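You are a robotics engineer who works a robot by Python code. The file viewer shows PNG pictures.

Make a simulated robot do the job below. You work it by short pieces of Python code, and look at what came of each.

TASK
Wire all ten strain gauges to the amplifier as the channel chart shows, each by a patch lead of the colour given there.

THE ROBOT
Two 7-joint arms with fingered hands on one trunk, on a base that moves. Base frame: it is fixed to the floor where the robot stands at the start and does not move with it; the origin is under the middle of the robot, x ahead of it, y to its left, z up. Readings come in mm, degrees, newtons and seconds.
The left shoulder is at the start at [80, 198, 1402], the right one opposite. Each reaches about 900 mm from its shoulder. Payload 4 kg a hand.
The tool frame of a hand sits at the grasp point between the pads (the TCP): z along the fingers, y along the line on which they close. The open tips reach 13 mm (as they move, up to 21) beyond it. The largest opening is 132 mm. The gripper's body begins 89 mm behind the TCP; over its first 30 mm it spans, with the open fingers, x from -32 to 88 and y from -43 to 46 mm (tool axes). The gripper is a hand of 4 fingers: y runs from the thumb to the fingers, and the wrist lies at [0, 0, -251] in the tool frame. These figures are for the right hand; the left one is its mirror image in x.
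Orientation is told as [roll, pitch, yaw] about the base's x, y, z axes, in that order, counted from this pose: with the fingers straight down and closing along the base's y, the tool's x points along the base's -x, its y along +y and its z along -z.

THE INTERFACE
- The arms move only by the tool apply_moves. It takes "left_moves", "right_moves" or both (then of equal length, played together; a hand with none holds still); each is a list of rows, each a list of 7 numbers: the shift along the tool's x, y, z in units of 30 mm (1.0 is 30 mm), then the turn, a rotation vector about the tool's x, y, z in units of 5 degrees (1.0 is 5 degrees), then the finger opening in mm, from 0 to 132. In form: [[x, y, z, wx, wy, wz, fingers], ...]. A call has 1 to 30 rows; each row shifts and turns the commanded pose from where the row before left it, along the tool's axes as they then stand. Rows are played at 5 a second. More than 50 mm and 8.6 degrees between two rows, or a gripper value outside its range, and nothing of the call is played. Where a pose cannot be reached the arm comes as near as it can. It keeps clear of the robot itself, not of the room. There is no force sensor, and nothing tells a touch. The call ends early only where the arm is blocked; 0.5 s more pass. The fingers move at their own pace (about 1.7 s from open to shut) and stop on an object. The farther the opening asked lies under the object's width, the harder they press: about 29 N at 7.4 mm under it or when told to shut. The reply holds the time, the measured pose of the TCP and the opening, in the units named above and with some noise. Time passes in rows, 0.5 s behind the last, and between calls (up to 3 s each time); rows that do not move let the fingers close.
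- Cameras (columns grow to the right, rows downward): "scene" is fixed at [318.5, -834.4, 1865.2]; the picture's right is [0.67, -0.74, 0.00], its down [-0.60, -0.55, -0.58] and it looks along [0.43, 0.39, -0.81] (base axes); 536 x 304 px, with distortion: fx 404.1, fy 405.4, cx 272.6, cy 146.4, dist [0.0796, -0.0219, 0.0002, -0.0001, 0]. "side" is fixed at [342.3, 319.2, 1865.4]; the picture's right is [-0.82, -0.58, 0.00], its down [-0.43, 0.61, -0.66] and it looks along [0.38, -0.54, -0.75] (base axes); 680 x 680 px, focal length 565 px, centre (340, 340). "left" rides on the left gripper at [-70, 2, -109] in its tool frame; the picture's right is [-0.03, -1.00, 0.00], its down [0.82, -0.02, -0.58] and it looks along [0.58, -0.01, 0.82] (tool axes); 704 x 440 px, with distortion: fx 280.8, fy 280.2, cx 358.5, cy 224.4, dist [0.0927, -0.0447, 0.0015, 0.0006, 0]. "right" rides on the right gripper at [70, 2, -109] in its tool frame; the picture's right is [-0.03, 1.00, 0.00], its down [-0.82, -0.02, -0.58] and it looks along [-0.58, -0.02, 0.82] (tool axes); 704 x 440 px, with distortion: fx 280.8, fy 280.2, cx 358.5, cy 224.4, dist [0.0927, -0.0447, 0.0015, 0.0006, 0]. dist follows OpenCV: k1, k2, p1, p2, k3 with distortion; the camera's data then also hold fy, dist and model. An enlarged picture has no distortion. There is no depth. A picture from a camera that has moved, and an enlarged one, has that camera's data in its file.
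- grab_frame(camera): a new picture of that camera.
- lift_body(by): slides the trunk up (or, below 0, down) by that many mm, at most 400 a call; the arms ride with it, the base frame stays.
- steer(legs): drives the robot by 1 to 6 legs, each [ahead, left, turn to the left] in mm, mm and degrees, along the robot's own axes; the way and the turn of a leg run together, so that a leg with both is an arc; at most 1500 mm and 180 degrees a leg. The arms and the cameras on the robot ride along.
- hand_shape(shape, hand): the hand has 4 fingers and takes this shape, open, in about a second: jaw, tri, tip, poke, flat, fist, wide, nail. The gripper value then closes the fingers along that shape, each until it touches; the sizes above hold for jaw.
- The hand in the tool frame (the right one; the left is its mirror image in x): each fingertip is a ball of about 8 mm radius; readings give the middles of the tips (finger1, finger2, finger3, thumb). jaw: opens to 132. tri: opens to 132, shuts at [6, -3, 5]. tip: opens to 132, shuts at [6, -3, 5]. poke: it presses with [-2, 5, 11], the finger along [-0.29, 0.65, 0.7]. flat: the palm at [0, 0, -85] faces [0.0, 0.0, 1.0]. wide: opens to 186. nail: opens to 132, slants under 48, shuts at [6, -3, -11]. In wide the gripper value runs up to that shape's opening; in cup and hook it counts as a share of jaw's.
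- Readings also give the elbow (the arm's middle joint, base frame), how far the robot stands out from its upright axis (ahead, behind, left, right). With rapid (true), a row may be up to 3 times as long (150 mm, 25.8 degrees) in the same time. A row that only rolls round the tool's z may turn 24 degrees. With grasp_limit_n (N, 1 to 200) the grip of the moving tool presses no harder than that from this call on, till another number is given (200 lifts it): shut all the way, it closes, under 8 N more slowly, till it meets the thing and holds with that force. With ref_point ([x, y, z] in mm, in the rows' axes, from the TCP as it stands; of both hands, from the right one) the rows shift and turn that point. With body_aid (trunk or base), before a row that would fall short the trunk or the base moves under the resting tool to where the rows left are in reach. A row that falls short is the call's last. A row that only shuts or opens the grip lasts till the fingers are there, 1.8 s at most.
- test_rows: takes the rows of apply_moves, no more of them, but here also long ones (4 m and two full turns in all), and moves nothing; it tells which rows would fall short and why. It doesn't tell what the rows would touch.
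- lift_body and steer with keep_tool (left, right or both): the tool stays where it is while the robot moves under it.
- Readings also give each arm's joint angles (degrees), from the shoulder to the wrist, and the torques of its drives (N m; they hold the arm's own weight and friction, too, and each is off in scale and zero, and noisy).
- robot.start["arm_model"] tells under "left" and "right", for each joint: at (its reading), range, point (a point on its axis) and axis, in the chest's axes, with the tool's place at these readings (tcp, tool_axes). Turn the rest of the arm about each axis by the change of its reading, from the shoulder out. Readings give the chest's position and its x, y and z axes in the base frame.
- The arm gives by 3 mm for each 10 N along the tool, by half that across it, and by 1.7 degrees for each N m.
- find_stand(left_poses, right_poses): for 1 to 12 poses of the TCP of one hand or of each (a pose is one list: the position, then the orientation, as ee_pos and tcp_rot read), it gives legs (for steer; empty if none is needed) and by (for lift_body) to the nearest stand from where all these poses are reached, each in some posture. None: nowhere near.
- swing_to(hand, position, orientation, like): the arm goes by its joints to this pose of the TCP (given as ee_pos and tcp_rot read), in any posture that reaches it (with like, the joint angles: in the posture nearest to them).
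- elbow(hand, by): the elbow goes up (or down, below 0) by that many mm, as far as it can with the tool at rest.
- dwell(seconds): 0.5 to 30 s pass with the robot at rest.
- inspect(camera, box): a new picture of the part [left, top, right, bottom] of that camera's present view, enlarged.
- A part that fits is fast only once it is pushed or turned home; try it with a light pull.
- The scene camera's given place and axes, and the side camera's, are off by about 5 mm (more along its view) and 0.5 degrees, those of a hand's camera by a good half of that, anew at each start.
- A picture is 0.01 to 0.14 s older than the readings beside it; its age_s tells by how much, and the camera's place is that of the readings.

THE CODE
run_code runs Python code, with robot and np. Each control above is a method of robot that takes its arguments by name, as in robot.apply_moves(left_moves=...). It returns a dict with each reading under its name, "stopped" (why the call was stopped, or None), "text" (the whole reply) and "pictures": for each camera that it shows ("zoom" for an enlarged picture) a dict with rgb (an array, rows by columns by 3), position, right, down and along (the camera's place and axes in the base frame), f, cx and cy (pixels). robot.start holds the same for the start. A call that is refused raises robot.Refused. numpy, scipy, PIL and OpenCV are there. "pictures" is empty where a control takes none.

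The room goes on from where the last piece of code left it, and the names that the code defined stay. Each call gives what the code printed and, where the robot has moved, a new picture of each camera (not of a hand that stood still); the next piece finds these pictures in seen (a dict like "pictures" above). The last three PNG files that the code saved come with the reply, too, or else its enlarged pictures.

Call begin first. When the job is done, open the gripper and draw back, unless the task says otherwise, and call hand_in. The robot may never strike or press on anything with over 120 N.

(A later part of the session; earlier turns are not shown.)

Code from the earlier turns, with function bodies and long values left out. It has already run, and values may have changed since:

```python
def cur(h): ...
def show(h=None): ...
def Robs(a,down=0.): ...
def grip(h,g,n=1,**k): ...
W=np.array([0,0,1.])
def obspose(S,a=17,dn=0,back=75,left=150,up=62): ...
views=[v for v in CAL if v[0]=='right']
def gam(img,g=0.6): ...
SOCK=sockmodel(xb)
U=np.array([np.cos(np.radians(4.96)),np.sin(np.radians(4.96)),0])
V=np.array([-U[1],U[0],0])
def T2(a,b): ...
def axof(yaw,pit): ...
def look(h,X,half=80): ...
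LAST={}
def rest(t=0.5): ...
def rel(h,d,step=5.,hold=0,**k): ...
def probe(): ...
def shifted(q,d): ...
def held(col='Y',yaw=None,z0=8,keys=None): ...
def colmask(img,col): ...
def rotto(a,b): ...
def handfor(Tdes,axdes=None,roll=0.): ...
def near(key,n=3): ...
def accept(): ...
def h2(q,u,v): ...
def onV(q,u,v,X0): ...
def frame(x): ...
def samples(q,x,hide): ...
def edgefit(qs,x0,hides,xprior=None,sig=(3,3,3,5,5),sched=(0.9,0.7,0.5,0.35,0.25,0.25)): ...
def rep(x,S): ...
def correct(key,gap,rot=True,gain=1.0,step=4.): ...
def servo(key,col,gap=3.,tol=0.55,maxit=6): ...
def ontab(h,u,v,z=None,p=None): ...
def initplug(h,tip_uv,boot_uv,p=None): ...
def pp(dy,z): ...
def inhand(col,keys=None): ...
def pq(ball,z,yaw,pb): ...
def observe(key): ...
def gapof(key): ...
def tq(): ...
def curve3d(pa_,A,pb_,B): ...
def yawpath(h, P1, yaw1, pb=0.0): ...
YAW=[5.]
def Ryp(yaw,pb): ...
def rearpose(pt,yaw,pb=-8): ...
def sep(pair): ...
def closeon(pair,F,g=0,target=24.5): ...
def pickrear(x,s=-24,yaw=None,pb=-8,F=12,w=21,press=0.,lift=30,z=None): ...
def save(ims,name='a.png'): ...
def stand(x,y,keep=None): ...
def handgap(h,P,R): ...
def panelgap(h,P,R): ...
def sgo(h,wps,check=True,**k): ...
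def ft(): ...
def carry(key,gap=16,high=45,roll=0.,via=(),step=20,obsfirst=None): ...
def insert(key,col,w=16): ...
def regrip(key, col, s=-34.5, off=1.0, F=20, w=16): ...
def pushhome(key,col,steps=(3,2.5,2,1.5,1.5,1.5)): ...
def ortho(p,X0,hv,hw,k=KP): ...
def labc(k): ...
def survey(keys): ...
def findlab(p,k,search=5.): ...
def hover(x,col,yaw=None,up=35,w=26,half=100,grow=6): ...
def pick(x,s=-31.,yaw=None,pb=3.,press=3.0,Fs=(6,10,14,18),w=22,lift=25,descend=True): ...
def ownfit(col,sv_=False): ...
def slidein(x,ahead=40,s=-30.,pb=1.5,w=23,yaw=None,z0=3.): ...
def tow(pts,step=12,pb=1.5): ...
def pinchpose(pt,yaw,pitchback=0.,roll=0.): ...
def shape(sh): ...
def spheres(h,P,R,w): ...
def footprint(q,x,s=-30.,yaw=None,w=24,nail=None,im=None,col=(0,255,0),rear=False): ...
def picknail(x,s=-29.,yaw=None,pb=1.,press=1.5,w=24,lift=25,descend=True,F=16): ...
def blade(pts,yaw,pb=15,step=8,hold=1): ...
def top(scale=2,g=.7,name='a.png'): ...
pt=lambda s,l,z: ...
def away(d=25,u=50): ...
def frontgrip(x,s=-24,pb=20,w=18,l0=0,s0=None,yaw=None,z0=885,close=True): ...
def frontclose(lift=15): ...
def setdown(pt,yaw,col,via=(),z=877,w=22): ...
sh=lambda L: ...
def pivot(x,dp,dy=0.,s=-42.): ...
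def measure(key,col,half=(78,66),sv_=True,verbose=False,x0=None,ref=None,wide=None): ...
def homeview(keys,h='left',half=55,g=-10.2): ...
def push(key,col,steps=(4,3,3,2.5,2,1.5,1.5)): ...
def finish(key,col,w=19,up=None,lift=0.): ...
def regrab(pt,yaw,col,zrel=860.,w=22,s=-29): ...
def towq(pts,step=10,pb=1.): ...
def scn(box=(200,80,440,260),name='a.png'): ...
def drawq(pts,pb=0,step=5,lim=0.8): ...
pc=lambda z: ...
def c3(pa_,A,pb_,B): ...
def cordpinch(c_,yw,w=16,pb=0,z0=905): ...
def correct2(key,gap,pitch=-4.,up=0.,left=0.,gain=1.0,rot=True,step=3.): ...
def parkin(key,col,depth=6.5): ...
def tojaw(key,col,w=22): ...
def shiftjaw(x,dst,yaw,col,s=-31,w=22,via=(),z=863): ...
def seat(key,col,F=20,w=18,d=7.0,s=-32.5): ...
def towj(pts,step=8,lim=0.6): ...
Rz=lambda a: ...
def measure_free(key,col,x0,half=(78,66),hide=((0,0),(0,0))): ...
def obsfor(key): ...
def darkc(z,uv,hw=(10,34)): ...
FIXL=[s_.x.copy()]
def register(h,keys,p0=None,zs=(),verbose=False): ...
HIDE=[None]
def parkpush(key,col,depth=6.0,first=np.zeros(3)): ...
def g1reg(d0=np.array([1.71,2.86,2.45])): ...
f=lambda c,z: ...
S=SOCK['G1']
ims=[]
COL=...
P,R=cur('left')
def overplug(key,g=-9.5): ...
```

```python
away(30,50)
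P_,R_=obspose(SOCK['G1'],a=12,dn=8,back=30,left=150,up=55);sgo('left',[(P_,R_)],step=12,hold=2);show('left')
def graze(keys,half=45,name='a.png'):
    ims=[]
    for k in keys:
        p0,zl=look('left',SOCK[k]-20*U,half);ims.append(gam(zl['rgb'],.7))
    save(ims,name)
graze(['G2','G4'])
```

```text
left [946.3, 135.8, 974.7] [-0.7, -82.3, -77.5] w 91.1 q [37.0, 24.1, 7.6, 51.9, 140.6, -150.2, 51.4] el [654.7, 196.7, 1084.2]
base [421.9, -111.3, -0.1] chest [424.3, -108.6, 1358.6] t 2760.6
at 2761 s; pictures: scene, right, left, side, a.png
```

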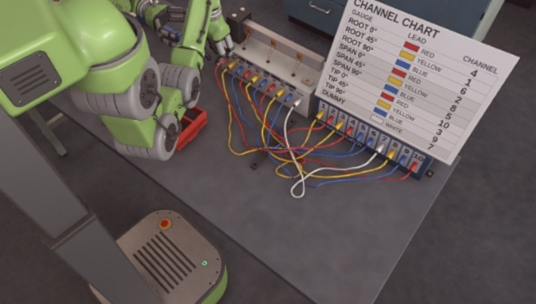

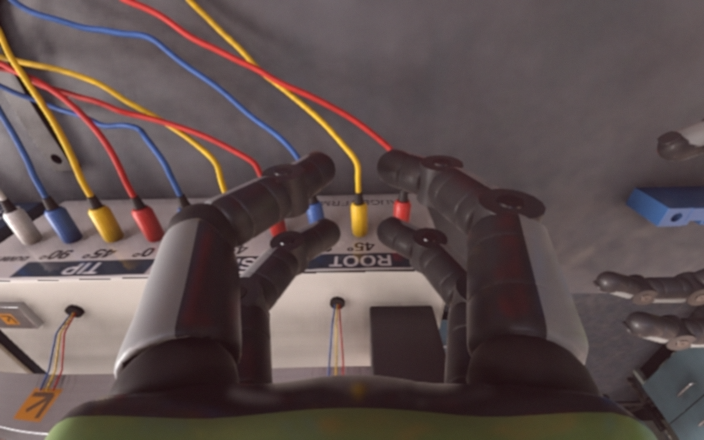

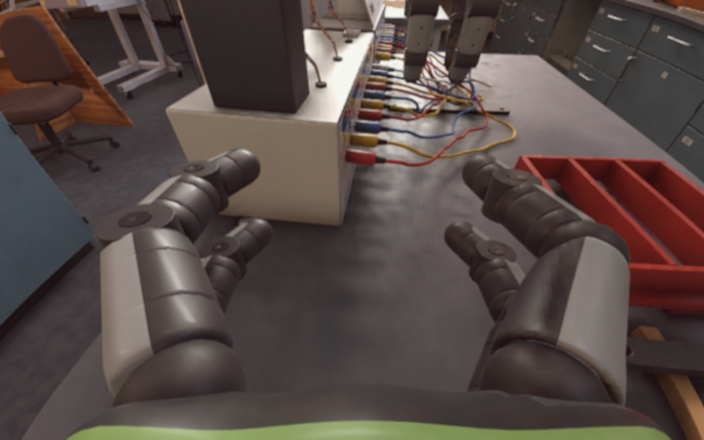

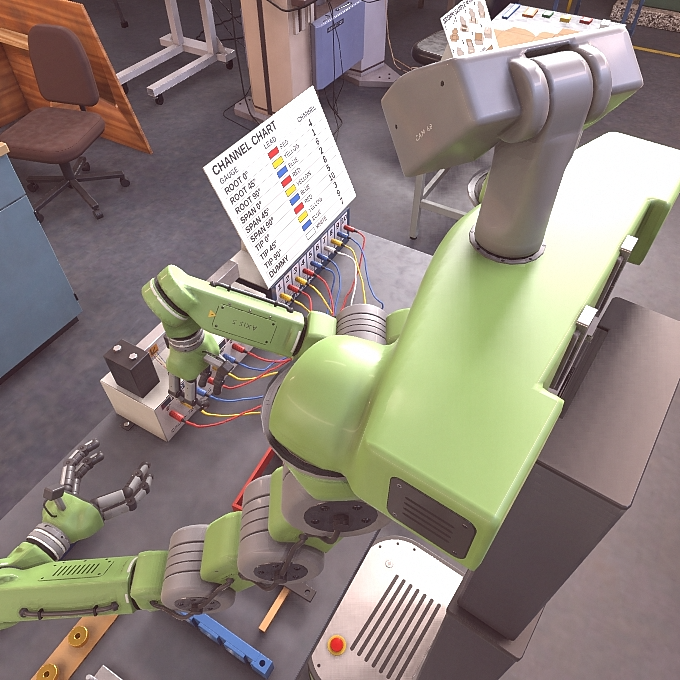

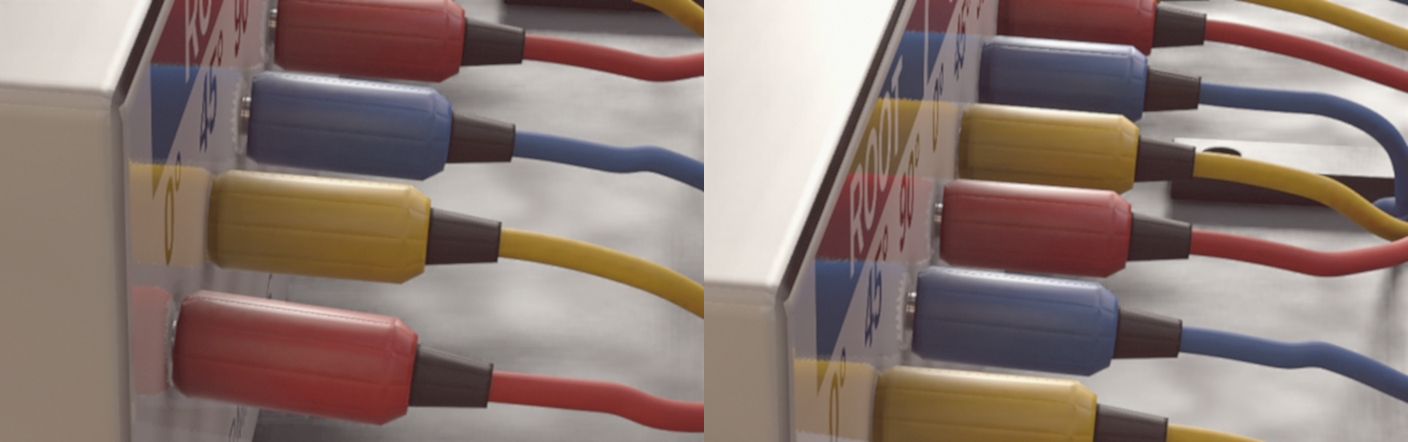

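```python
FIXL[0]=np.array([1.3,2.8,2.5])
PB=-12
def bootpose(key,back,up,dr): return pinchpose(SOCK[key]-back*U+up*W-dr,4.96,PB)
def bootover(key,g=-9.0):
    S=SOCK[key];P,R=cur('right');hi=bootpose(key,52,45,0)
    sgo('right',[(np.array([P[0],P[1],max(P[2],hi[0][2])]),R),hi,bootpose(key,g+48,18,0)],g=12,step=10,hold=3,grasp_limit_n=200);YAW[0]=5
    return measure_free(key,COL[key],[*(S-g*U),5,2])
P1,R1=bootpose('G1',40,0,0);print(P1,P1+R1@[-18,0,5],P1+R1@[18,0,5],P1+R1@[0,0,-100])
x=bootover('G1');print(LAST['dr'])
```

```text
[930.59 -16.18 919.58] [949.17 -14.57 918.43] [914.09 -17.62 910.94] [ 909.88  -17.98 1017.39]
G1 gap -10.42 left -0.03 up 0.12 yaw -0.98 pitch 4.25 | gap -10.00 left 0.02 up 0.27 yaw -1.07 pitch 4.08 [[77, 0, 27], [92, 0, 30]]
[ 0.17 -2.13  0.76]
at 2763 s; pictures: scene, right, side, a.png
```

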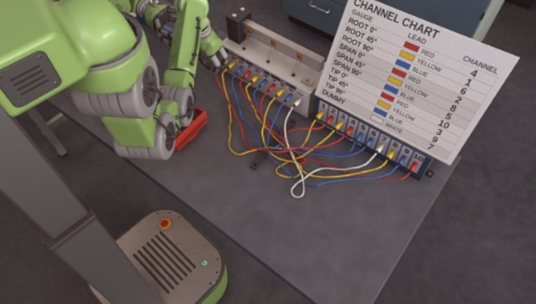

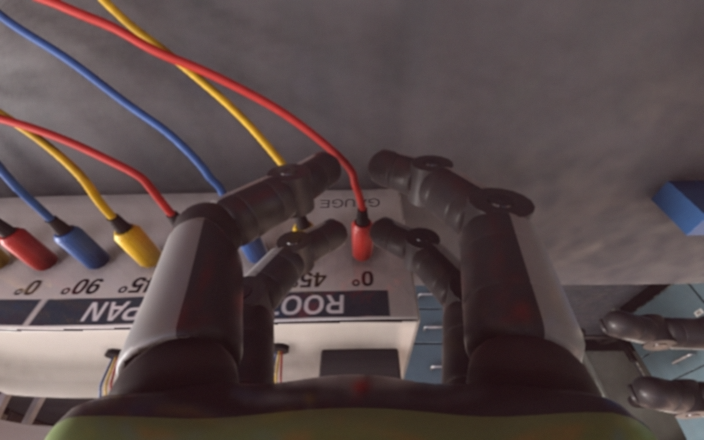

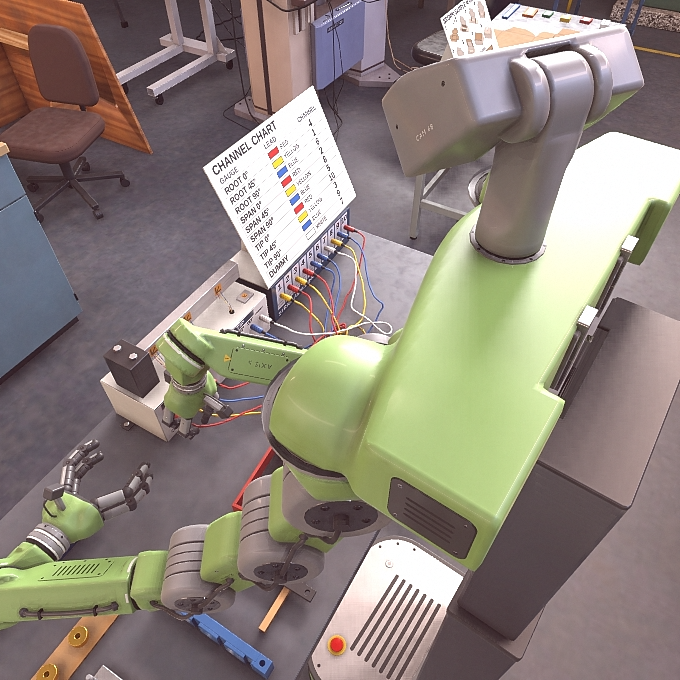

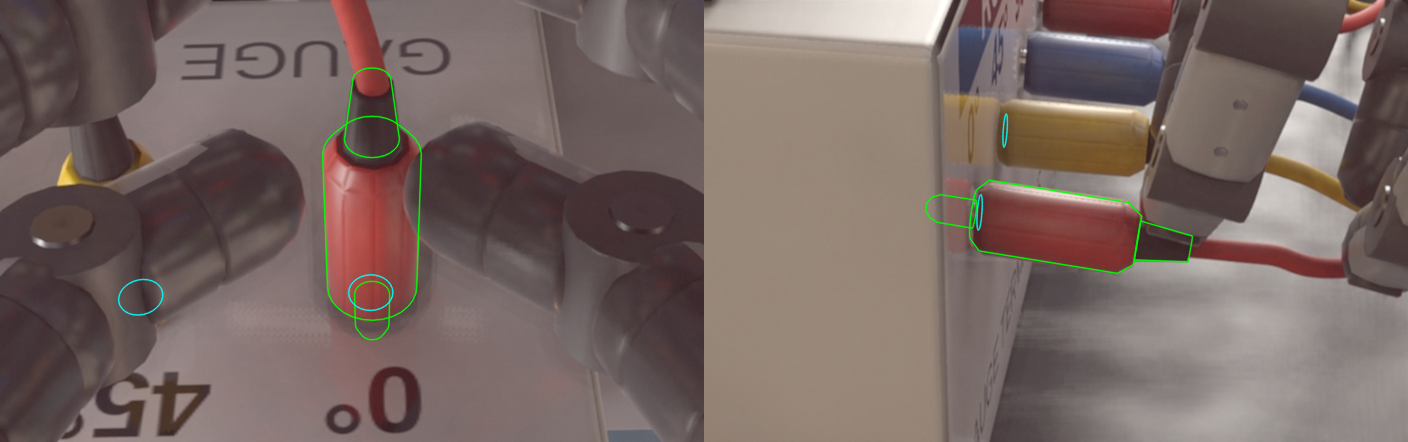

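```python
def bootdown(key,s=-47.0,up=0.5):
    x=LAST['x'];dr=LAST['dr'].copy();pt=x[:3]+s*axof(*x[3:])+up*W
    sgo('right',[pinchpose(pt-dr+8*W,4.96,PB),pinchpose(pt-dr,4.96,PB)],step=3,hold=2,check=False)
    LAST['pt']=pt;LAST['dr0']=dr
    return views(key)
def views(key):
    S=SOCK[key];p0,zl=look('left',S-30*U,48);p0,zr=look('right',S-36*U,70)
    return [gam(zr['rgb'],.7),gam(zl['rgb'],.7)]
save(bootdown('G1'));print(ft(),tq())
```

```text
front sep 26.8 z 5.2 rear sep 27.4 z 5.3 tcp z 917.9 j3 10.52 j4 5.15 [-0.01, 19.42, 10.52, 5.15, -0.06, -0.18, 0.01]
at 2765 s; pictures: scene, right, side, a.png
```

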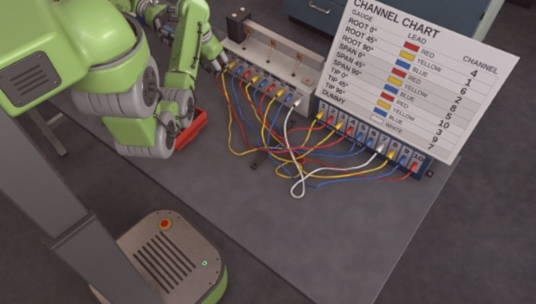

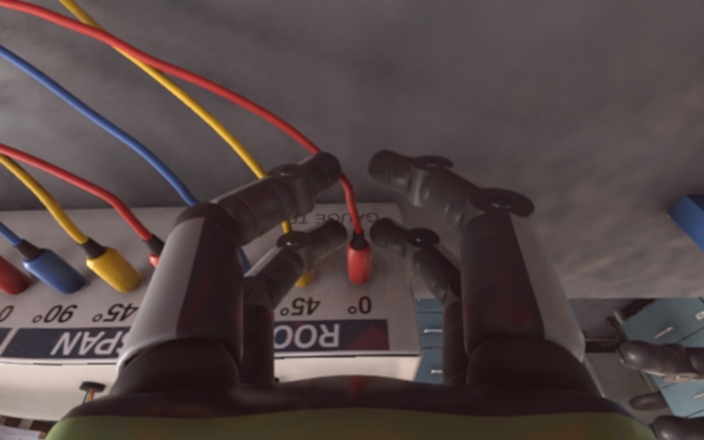

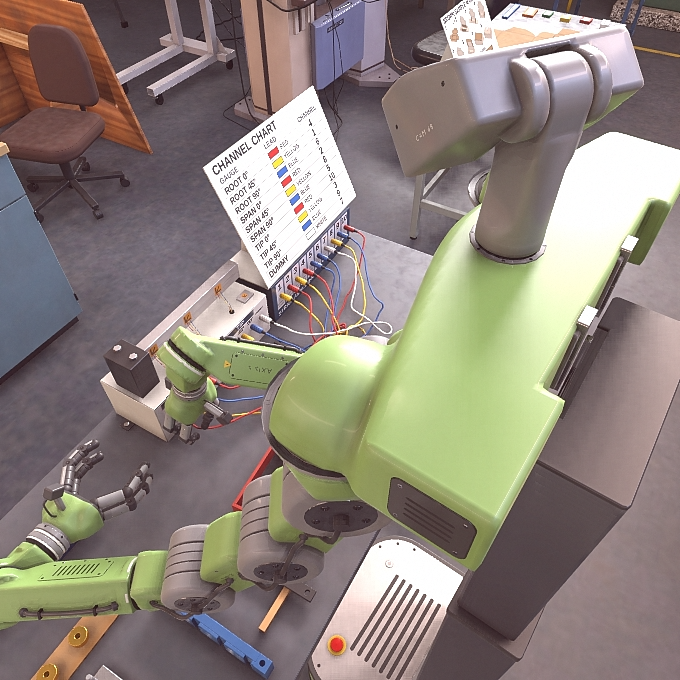

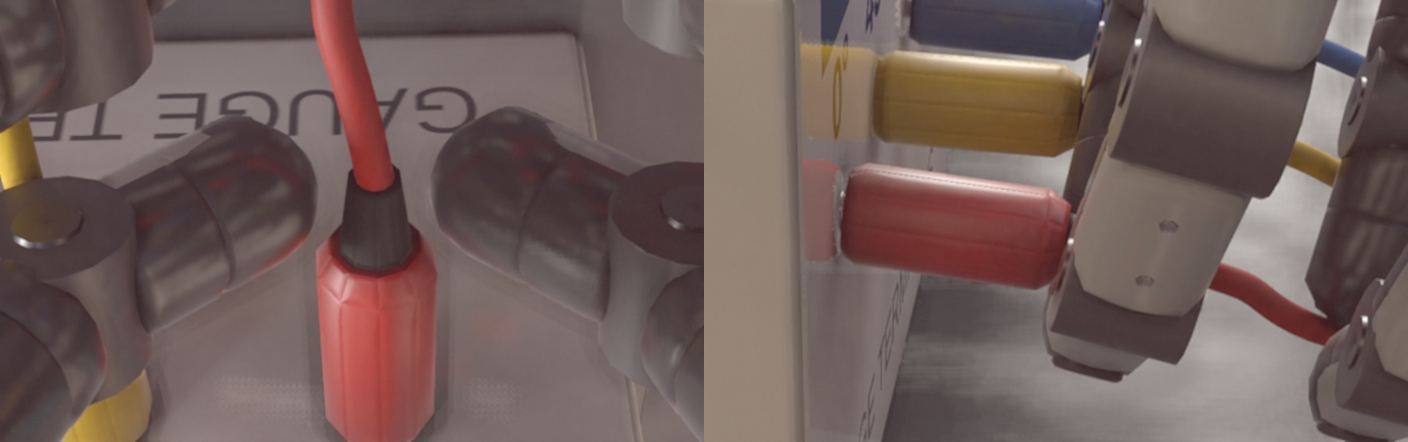

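```python
rel('right',1.5*U+0.5*W,step=2,hold=1)
grip('right',0,2,grasp_limit_n=10);rest(.6);print(ft(),tq());v0=views('G1')
rel('right',2.0*U+2.0*W,step=1.5,hold=1);print(ft(),tq())
rel('right',3*U,step=1.5,hold=1);print(ft(),tq());v1=views('G1')
save(v0);save(v1,'b.png')
```

```text
front sep 19.0 z 4.8 rear sep 9.2 z 5.8 tcp z 917.4 j3 11.53 j4 5.77 [0.23, 19.36, 11.53, 5.77, -0.27, -0.54, -0.03]
front sep 18.4 z 5.1 rear sep 9.2 z 5.8 tcp z 917.6 j3 12.22 j4 6.06 [0.79, 21.97, 12.22, 6.06, -0.65, -1.22, 0.02]
front sep 17.1 z 4.7 rear sep 9.0 z 5.3 tcp z 917.9 j3 13.53 j4 6.9 [2.41, 24.56, 13.53, 6.9, -1.59, -2.81, -0.09]
at 2770 s; pictures: scene, right, side, a.png, b.png
```

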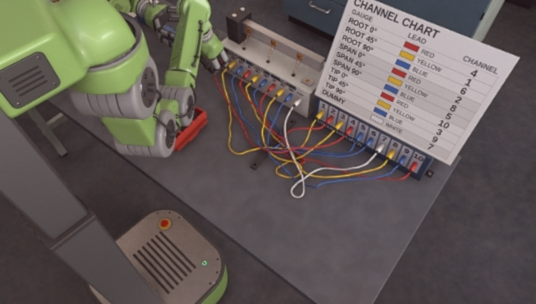

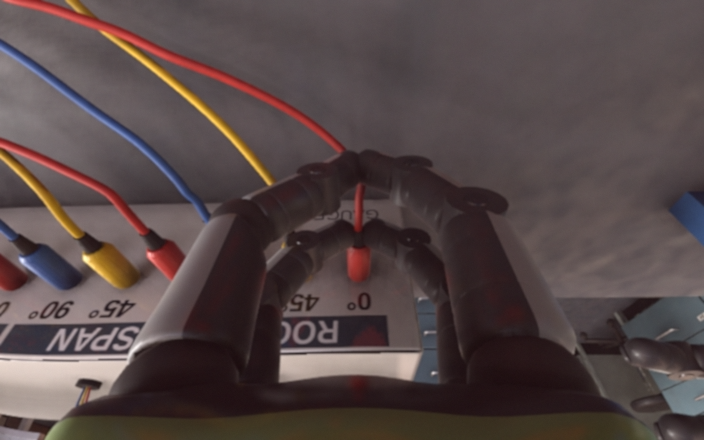

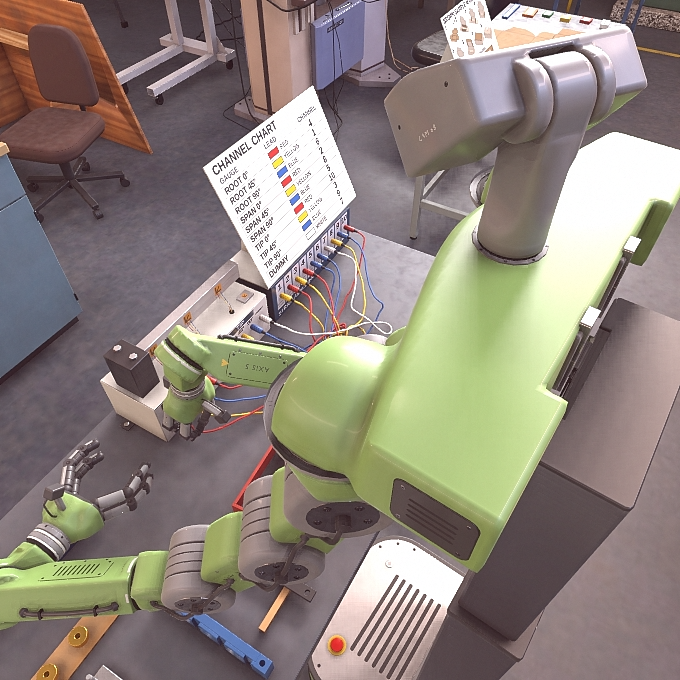

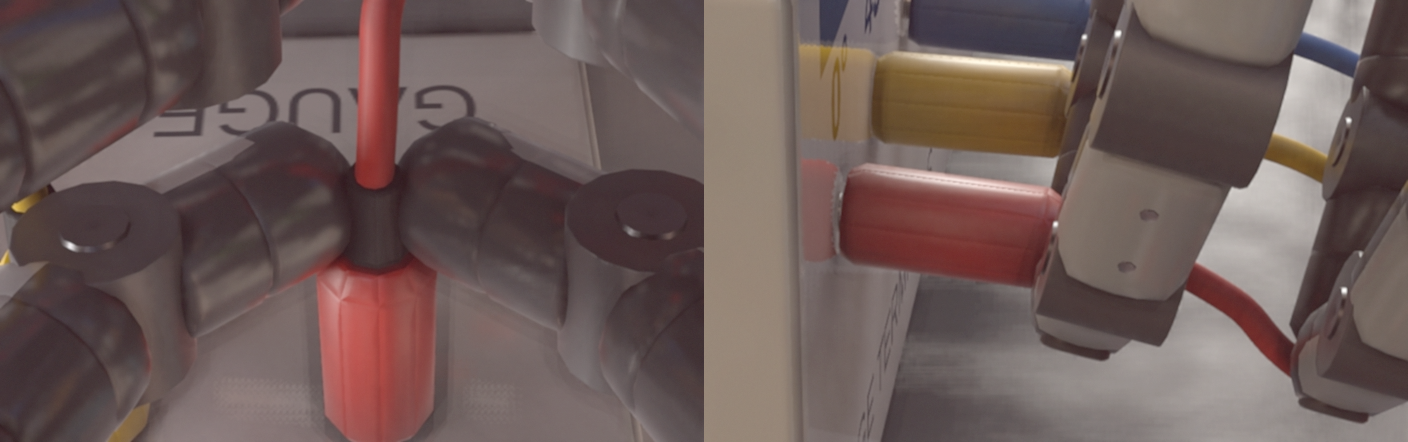

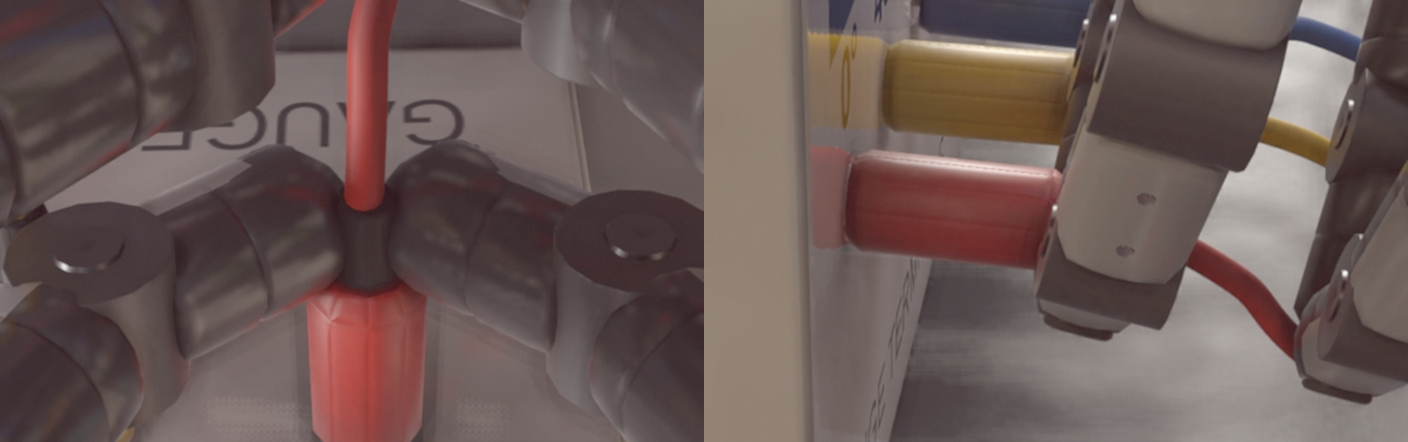

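```python
rel('right',1.0*U+1.2*W,step=1.5,hold=2);print(ft(),tq());v1=views('G1')
def bootoff(back=4.0):
    rel('right',-back*U,step=2,hold=1);print('  unload',tq()[4:6])
    grip('right',12,2,grasp_limit_n=200)
    rel('right',-4*U+3*W,step=2.5,hold=0);rel('right',-8*U+26*W,step=7,hold=1)
bootoff(4.5)
v2=views('G1');save([v1[1],v2[1]])
```

```text
front sep 17.1 z 4.7 rear sep 9.0 z 5.3 tcp z 918.4 j3 13.99 j4 7.11 [2.39, 25.61, 13.99, 7.11, -1.77, -3.05, -0.04]
  unload [-0.34, -0.87]
at 2775 s; pictures: scene, right, side, a.png
```

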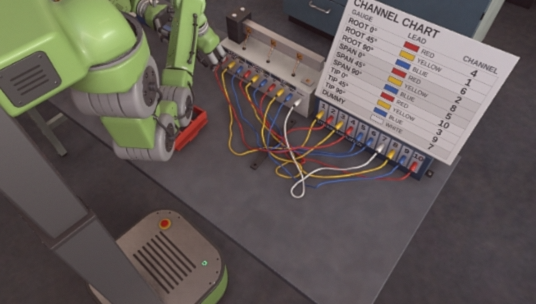

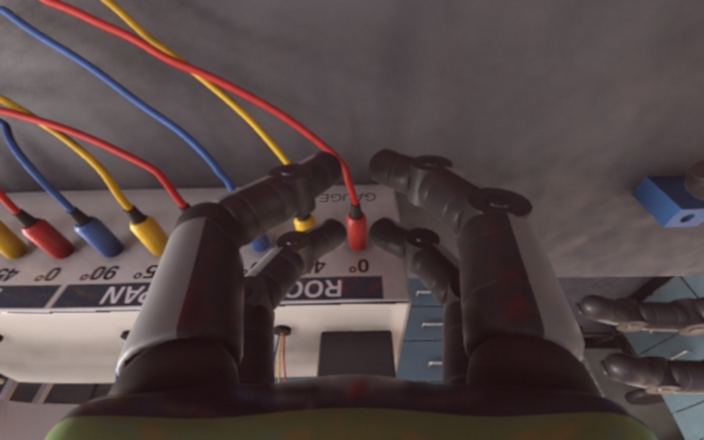

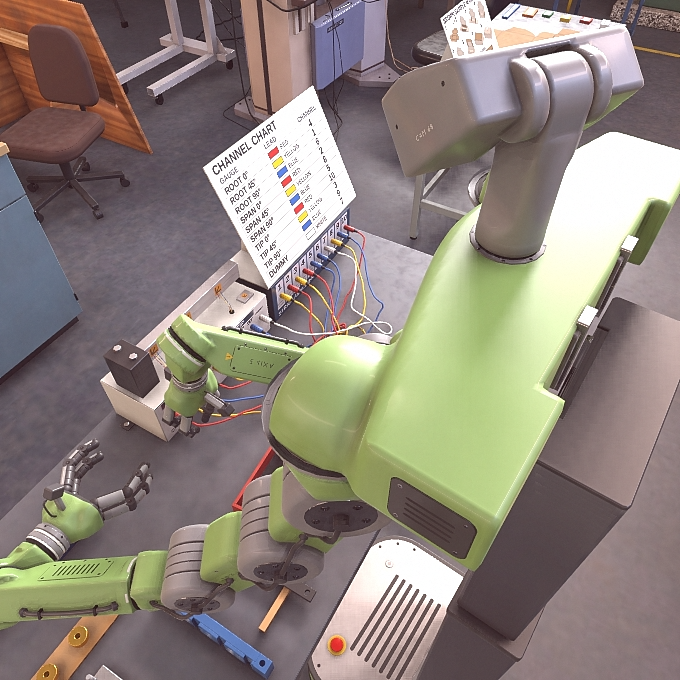

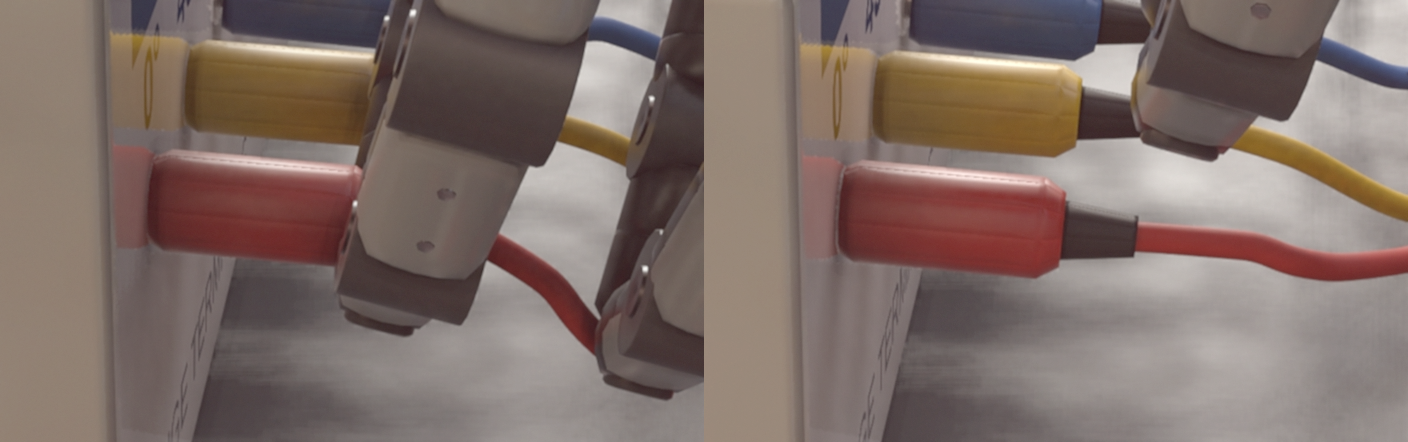

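```python
def bootpush(key,lim=3.0,maxd=8.):
    x=LAST['x'];S=SOCK[key]
    x[3]=np.clip(x[3],2,8);x[4]=np.clip(x[4],-2,5)
    mouth=x[:3]-((x[:3]-S)@U)*axof(*x[3:]);e=mouth-S;e=np.clip(e@V,-1,1)*V+np.clip(e@W,-.8,.8)*W
    g=np.clip(-(x[:3]-S)@U,-10.2,-7.5);x[:3]=S+e-g*axof(*x[3:])
    bootdown(key,s=-45.8,up=1.0);v0=views(key);print('  down',tq()[4:6])
    grip('right',0,2,grasp_limit_n=10);rest(.6);print('  ',ft(),tq()[4:6])
    drop=np.clip(36*np.sin(np.radians(x[4])),0,3);side=-np.clip(-36*np.sin(np.radians(x[3]-4.96)),-1.5,1.5)*V*0.7
    rel('right',2.0*U+(0.7*drop+0.3)*W+side,step=1.5,hold=1);tot=2.
    while tot<maxd and np.hypot(*tq()[4:6])<lim:
        rel('right',1.5*U+0.2*W,step=1.5,hold=1);tot+=1.5;print('   ',tot,tq()[4:6],round(sep('front'),1))
    v1=views(key);bootoff(max(2.,tot-1.7));v2=views(key)
    save([v0[0],v0[1]],'b.png');save([v1[1],v2[1]],'c.png')
x=bootover('G3');print(LAST['dr'])
```

```text
G3 gap -8.51 left 0.52 up 0.42 yaw 4.33 pitch 0.84 | gap -8.75 left 0.18 up 0.09 yaw 4.12 pitch 3.81 [[62, 0, 29], [108, 0, 31]]
[-0.53 -0.54  0.03]
at 2779 s; pictures: scene, right, side, a.png
```

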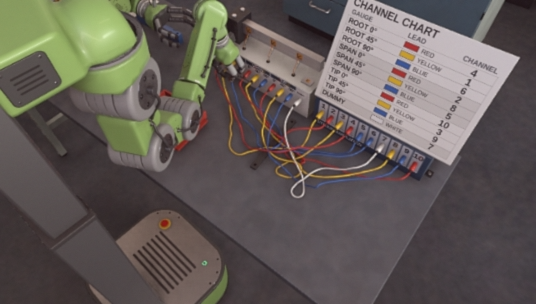

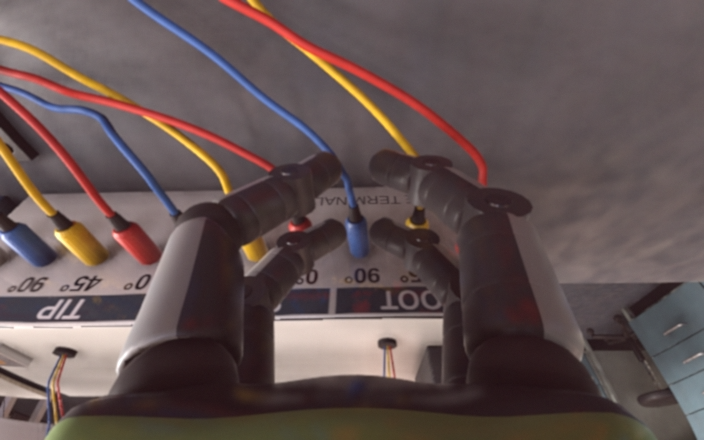

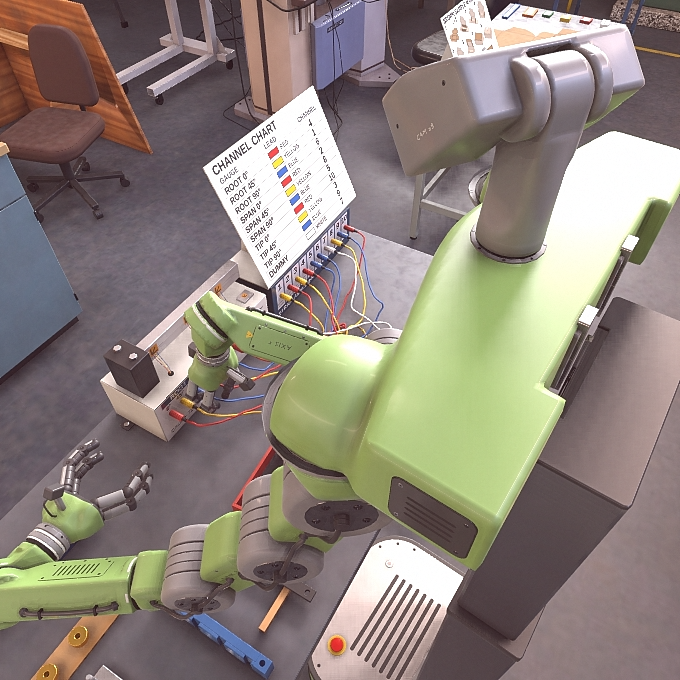

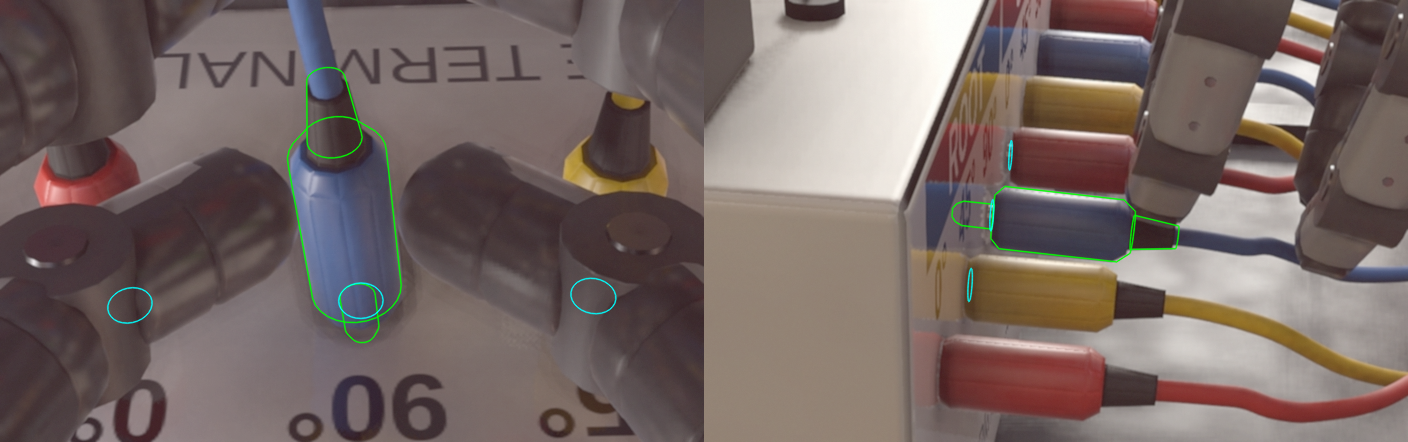

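```python
bootpush('G3')
```

```text
down [-0.08, -0.18]
   front sep 16.9 z 6.0 rear sep 9.2 z 6.3 tcp z 916.1 j3 11.25 j4 5.88 [-0.31, -0.59]
    3.5 [-0.94, -2.03] 17.6
    5.0 [-1.03, -2.41] 17.6
    6.5 [-1.41, -3.1] 16.6
  unload [-0.33, -0.85]
at 2791 s; pictures: scene, right, side, b.png, c.png
```

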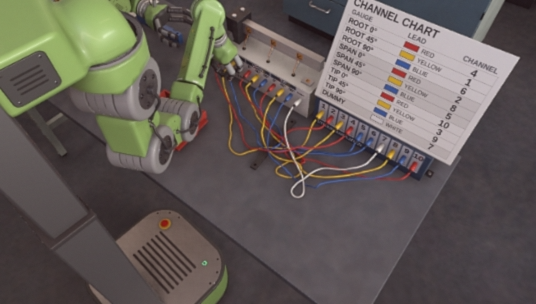

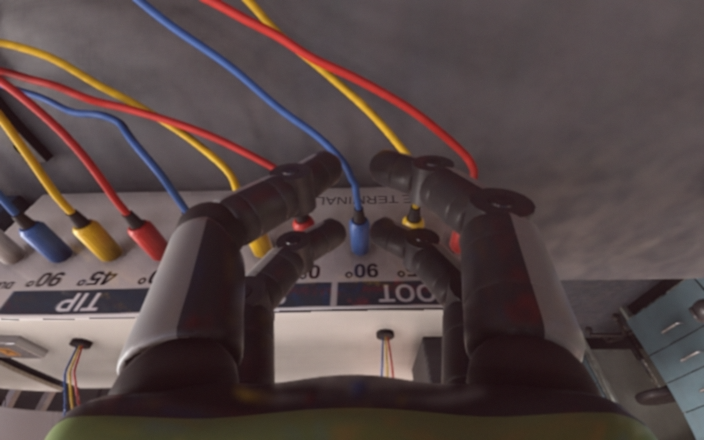

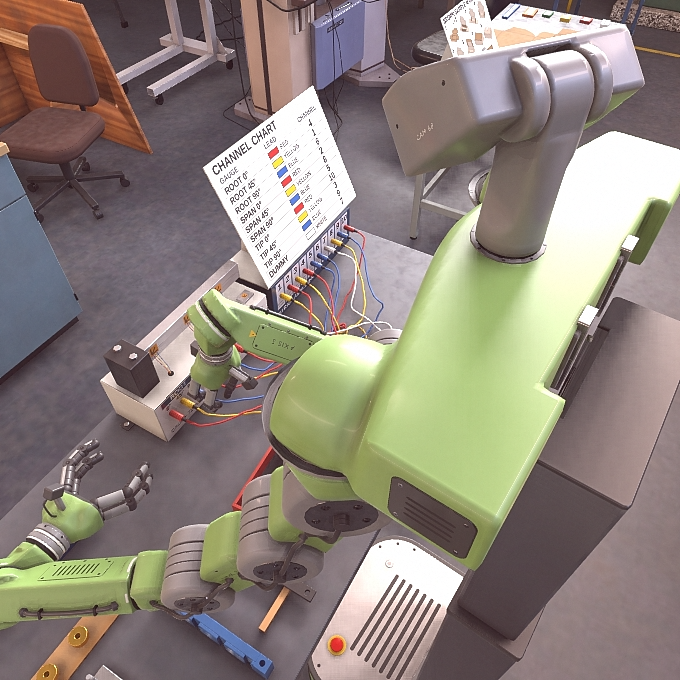

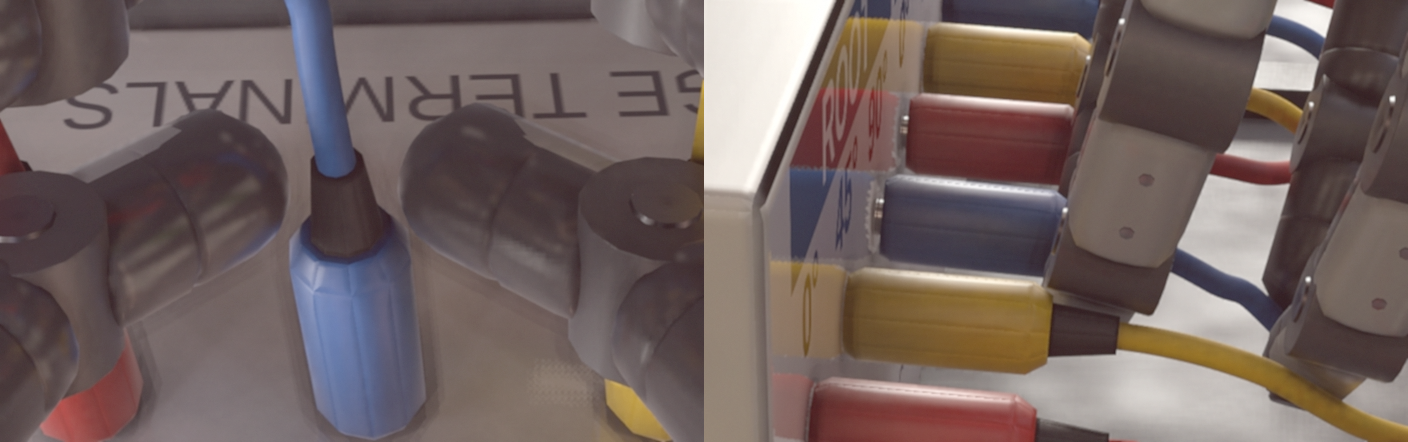

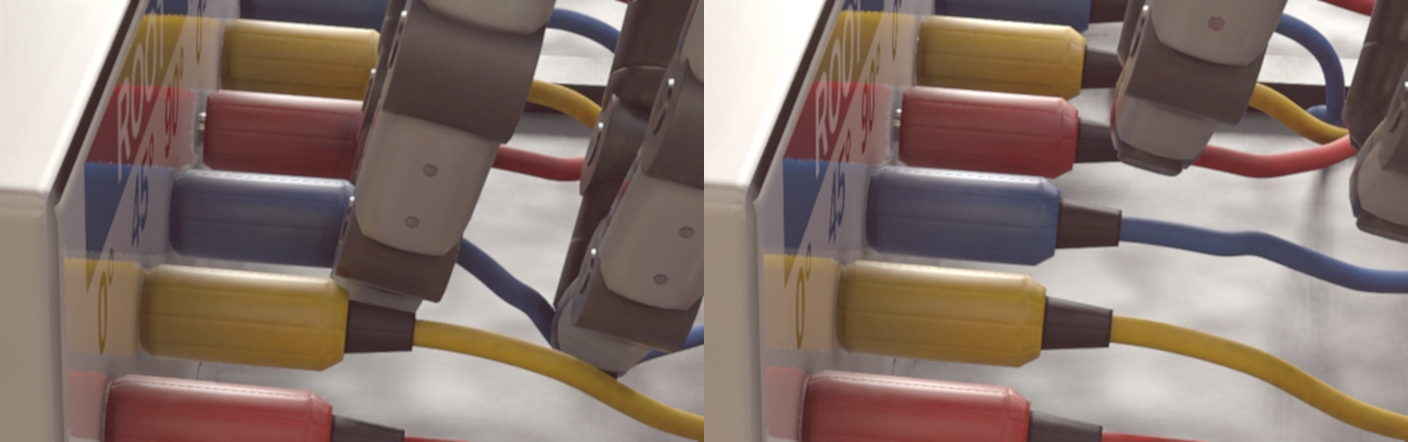

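```python
x=bootover('G4');print(LAST['dr'])
```

```text
G4 gap -8.87 left 0.58 up 2.95 yaw 4.25 pitch 9.55 | gap -9.72 left 0.24 up 1.32 yaw 3.10 pitch 6.37 [[79, 0, 24], [74, 0, 19]]
[ 0.28 -1.85  0.49]
at 2793 s; pictures: scene, right, side, a.png
```

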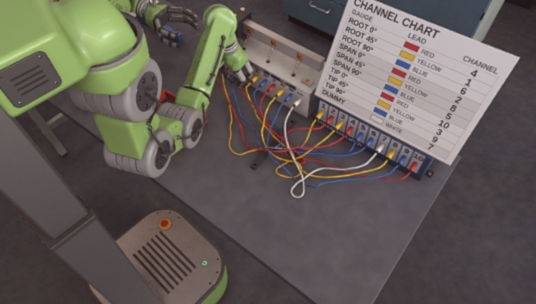

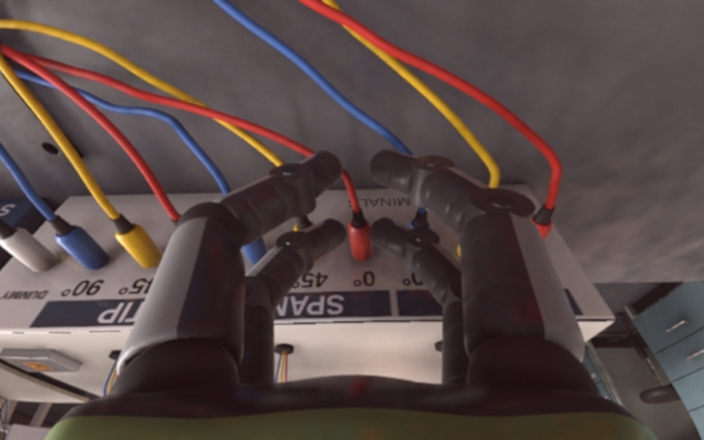

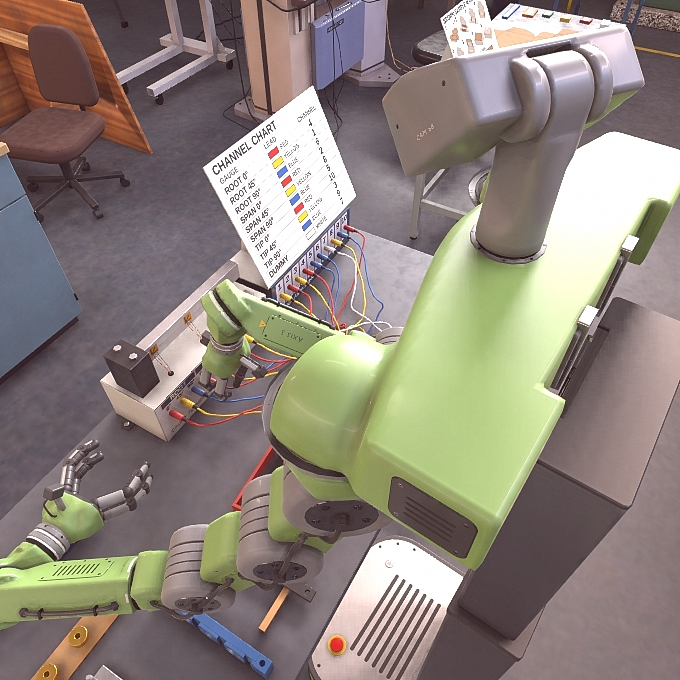

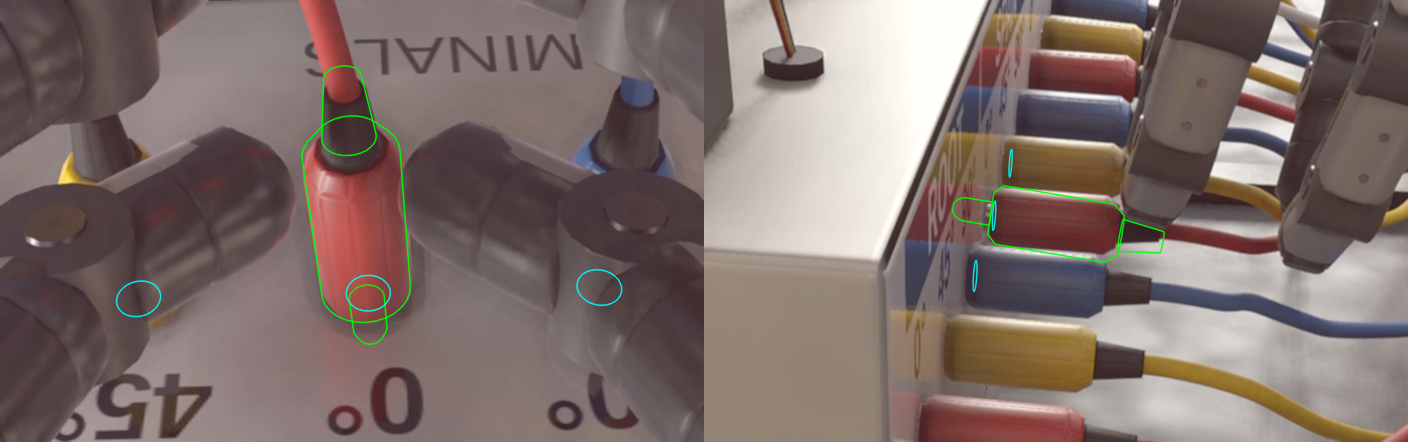

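```python
LAST['x']=np.array([*(SOCK['G4']+8.8*U+0.2*V+0.5*W),4.96+3,3.4])
bootpush('G4')
```

```text
down [0.06, -0.04]
   front sep 15.6 z 5.4 rear sep 8.9 z 6.4 tcp z 918.8 j3 11.34 j4 5.65 [-0.09, -0.36]
    3.5 [-0.69, -2.14] 15.6
    5.0 [-1.27, -2.62] 15.6
    6.5 [-1.74, -3.57] 15.6
  unload [-0.52, -0.88]
at 2805 s; pictures: scene, right, side, b.png, c.png
```

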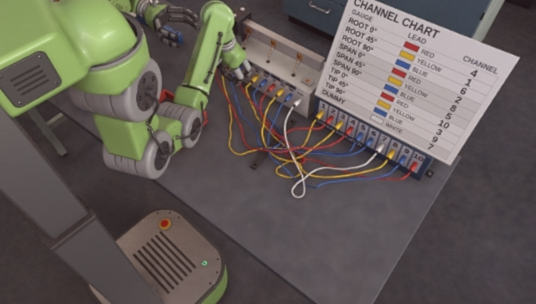

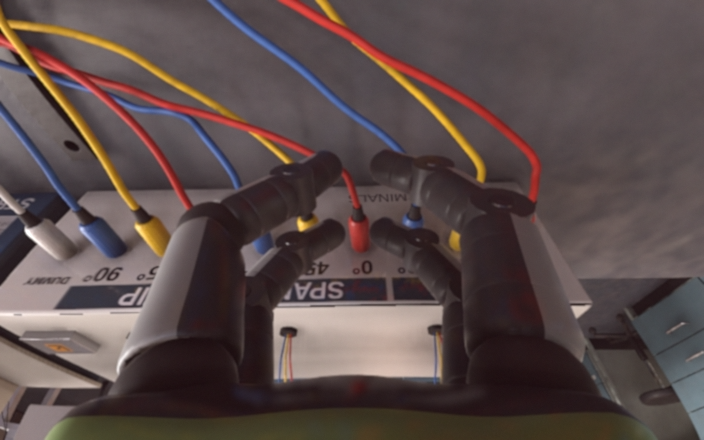

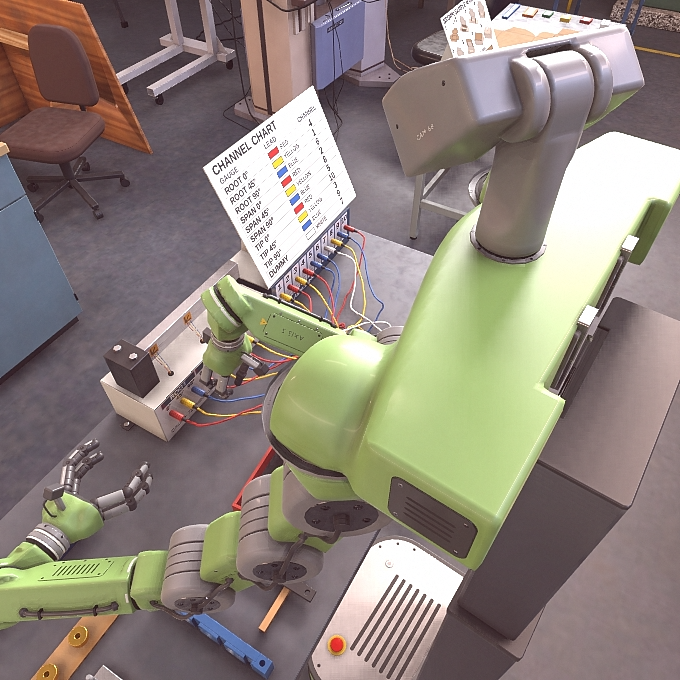

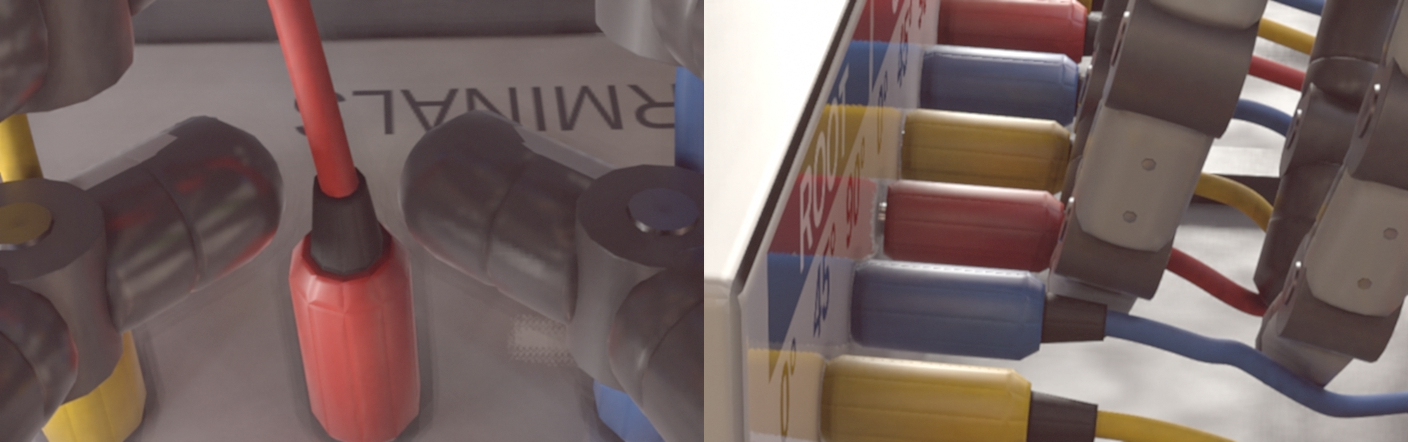

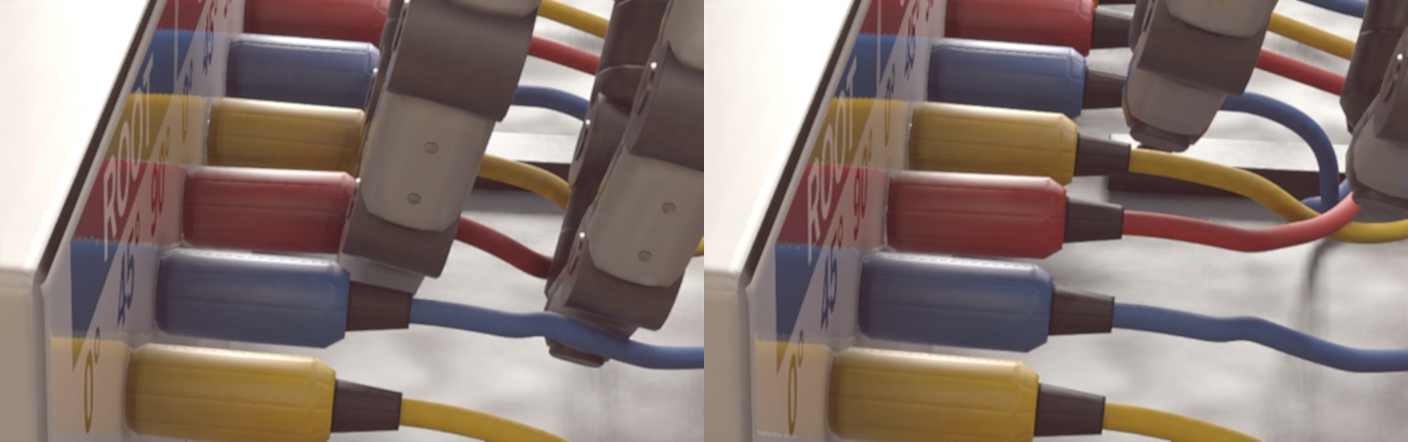

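```python
x=bootover('G5',-9.6);print(LAST['dr'])
```

```text
G5 gap -10.10 left 0.06 up 0.12 yaw 0.86 pitch 0.82 | gap -9.76 left 0.12 up 0.78 yaw 0.61 pitch 1.64 [[77, 0, 18], [86, 0, 22]]
[-0.53 -2.01  0.7 ]
at 2807 s; pictures: scene, right, side, a.png
```

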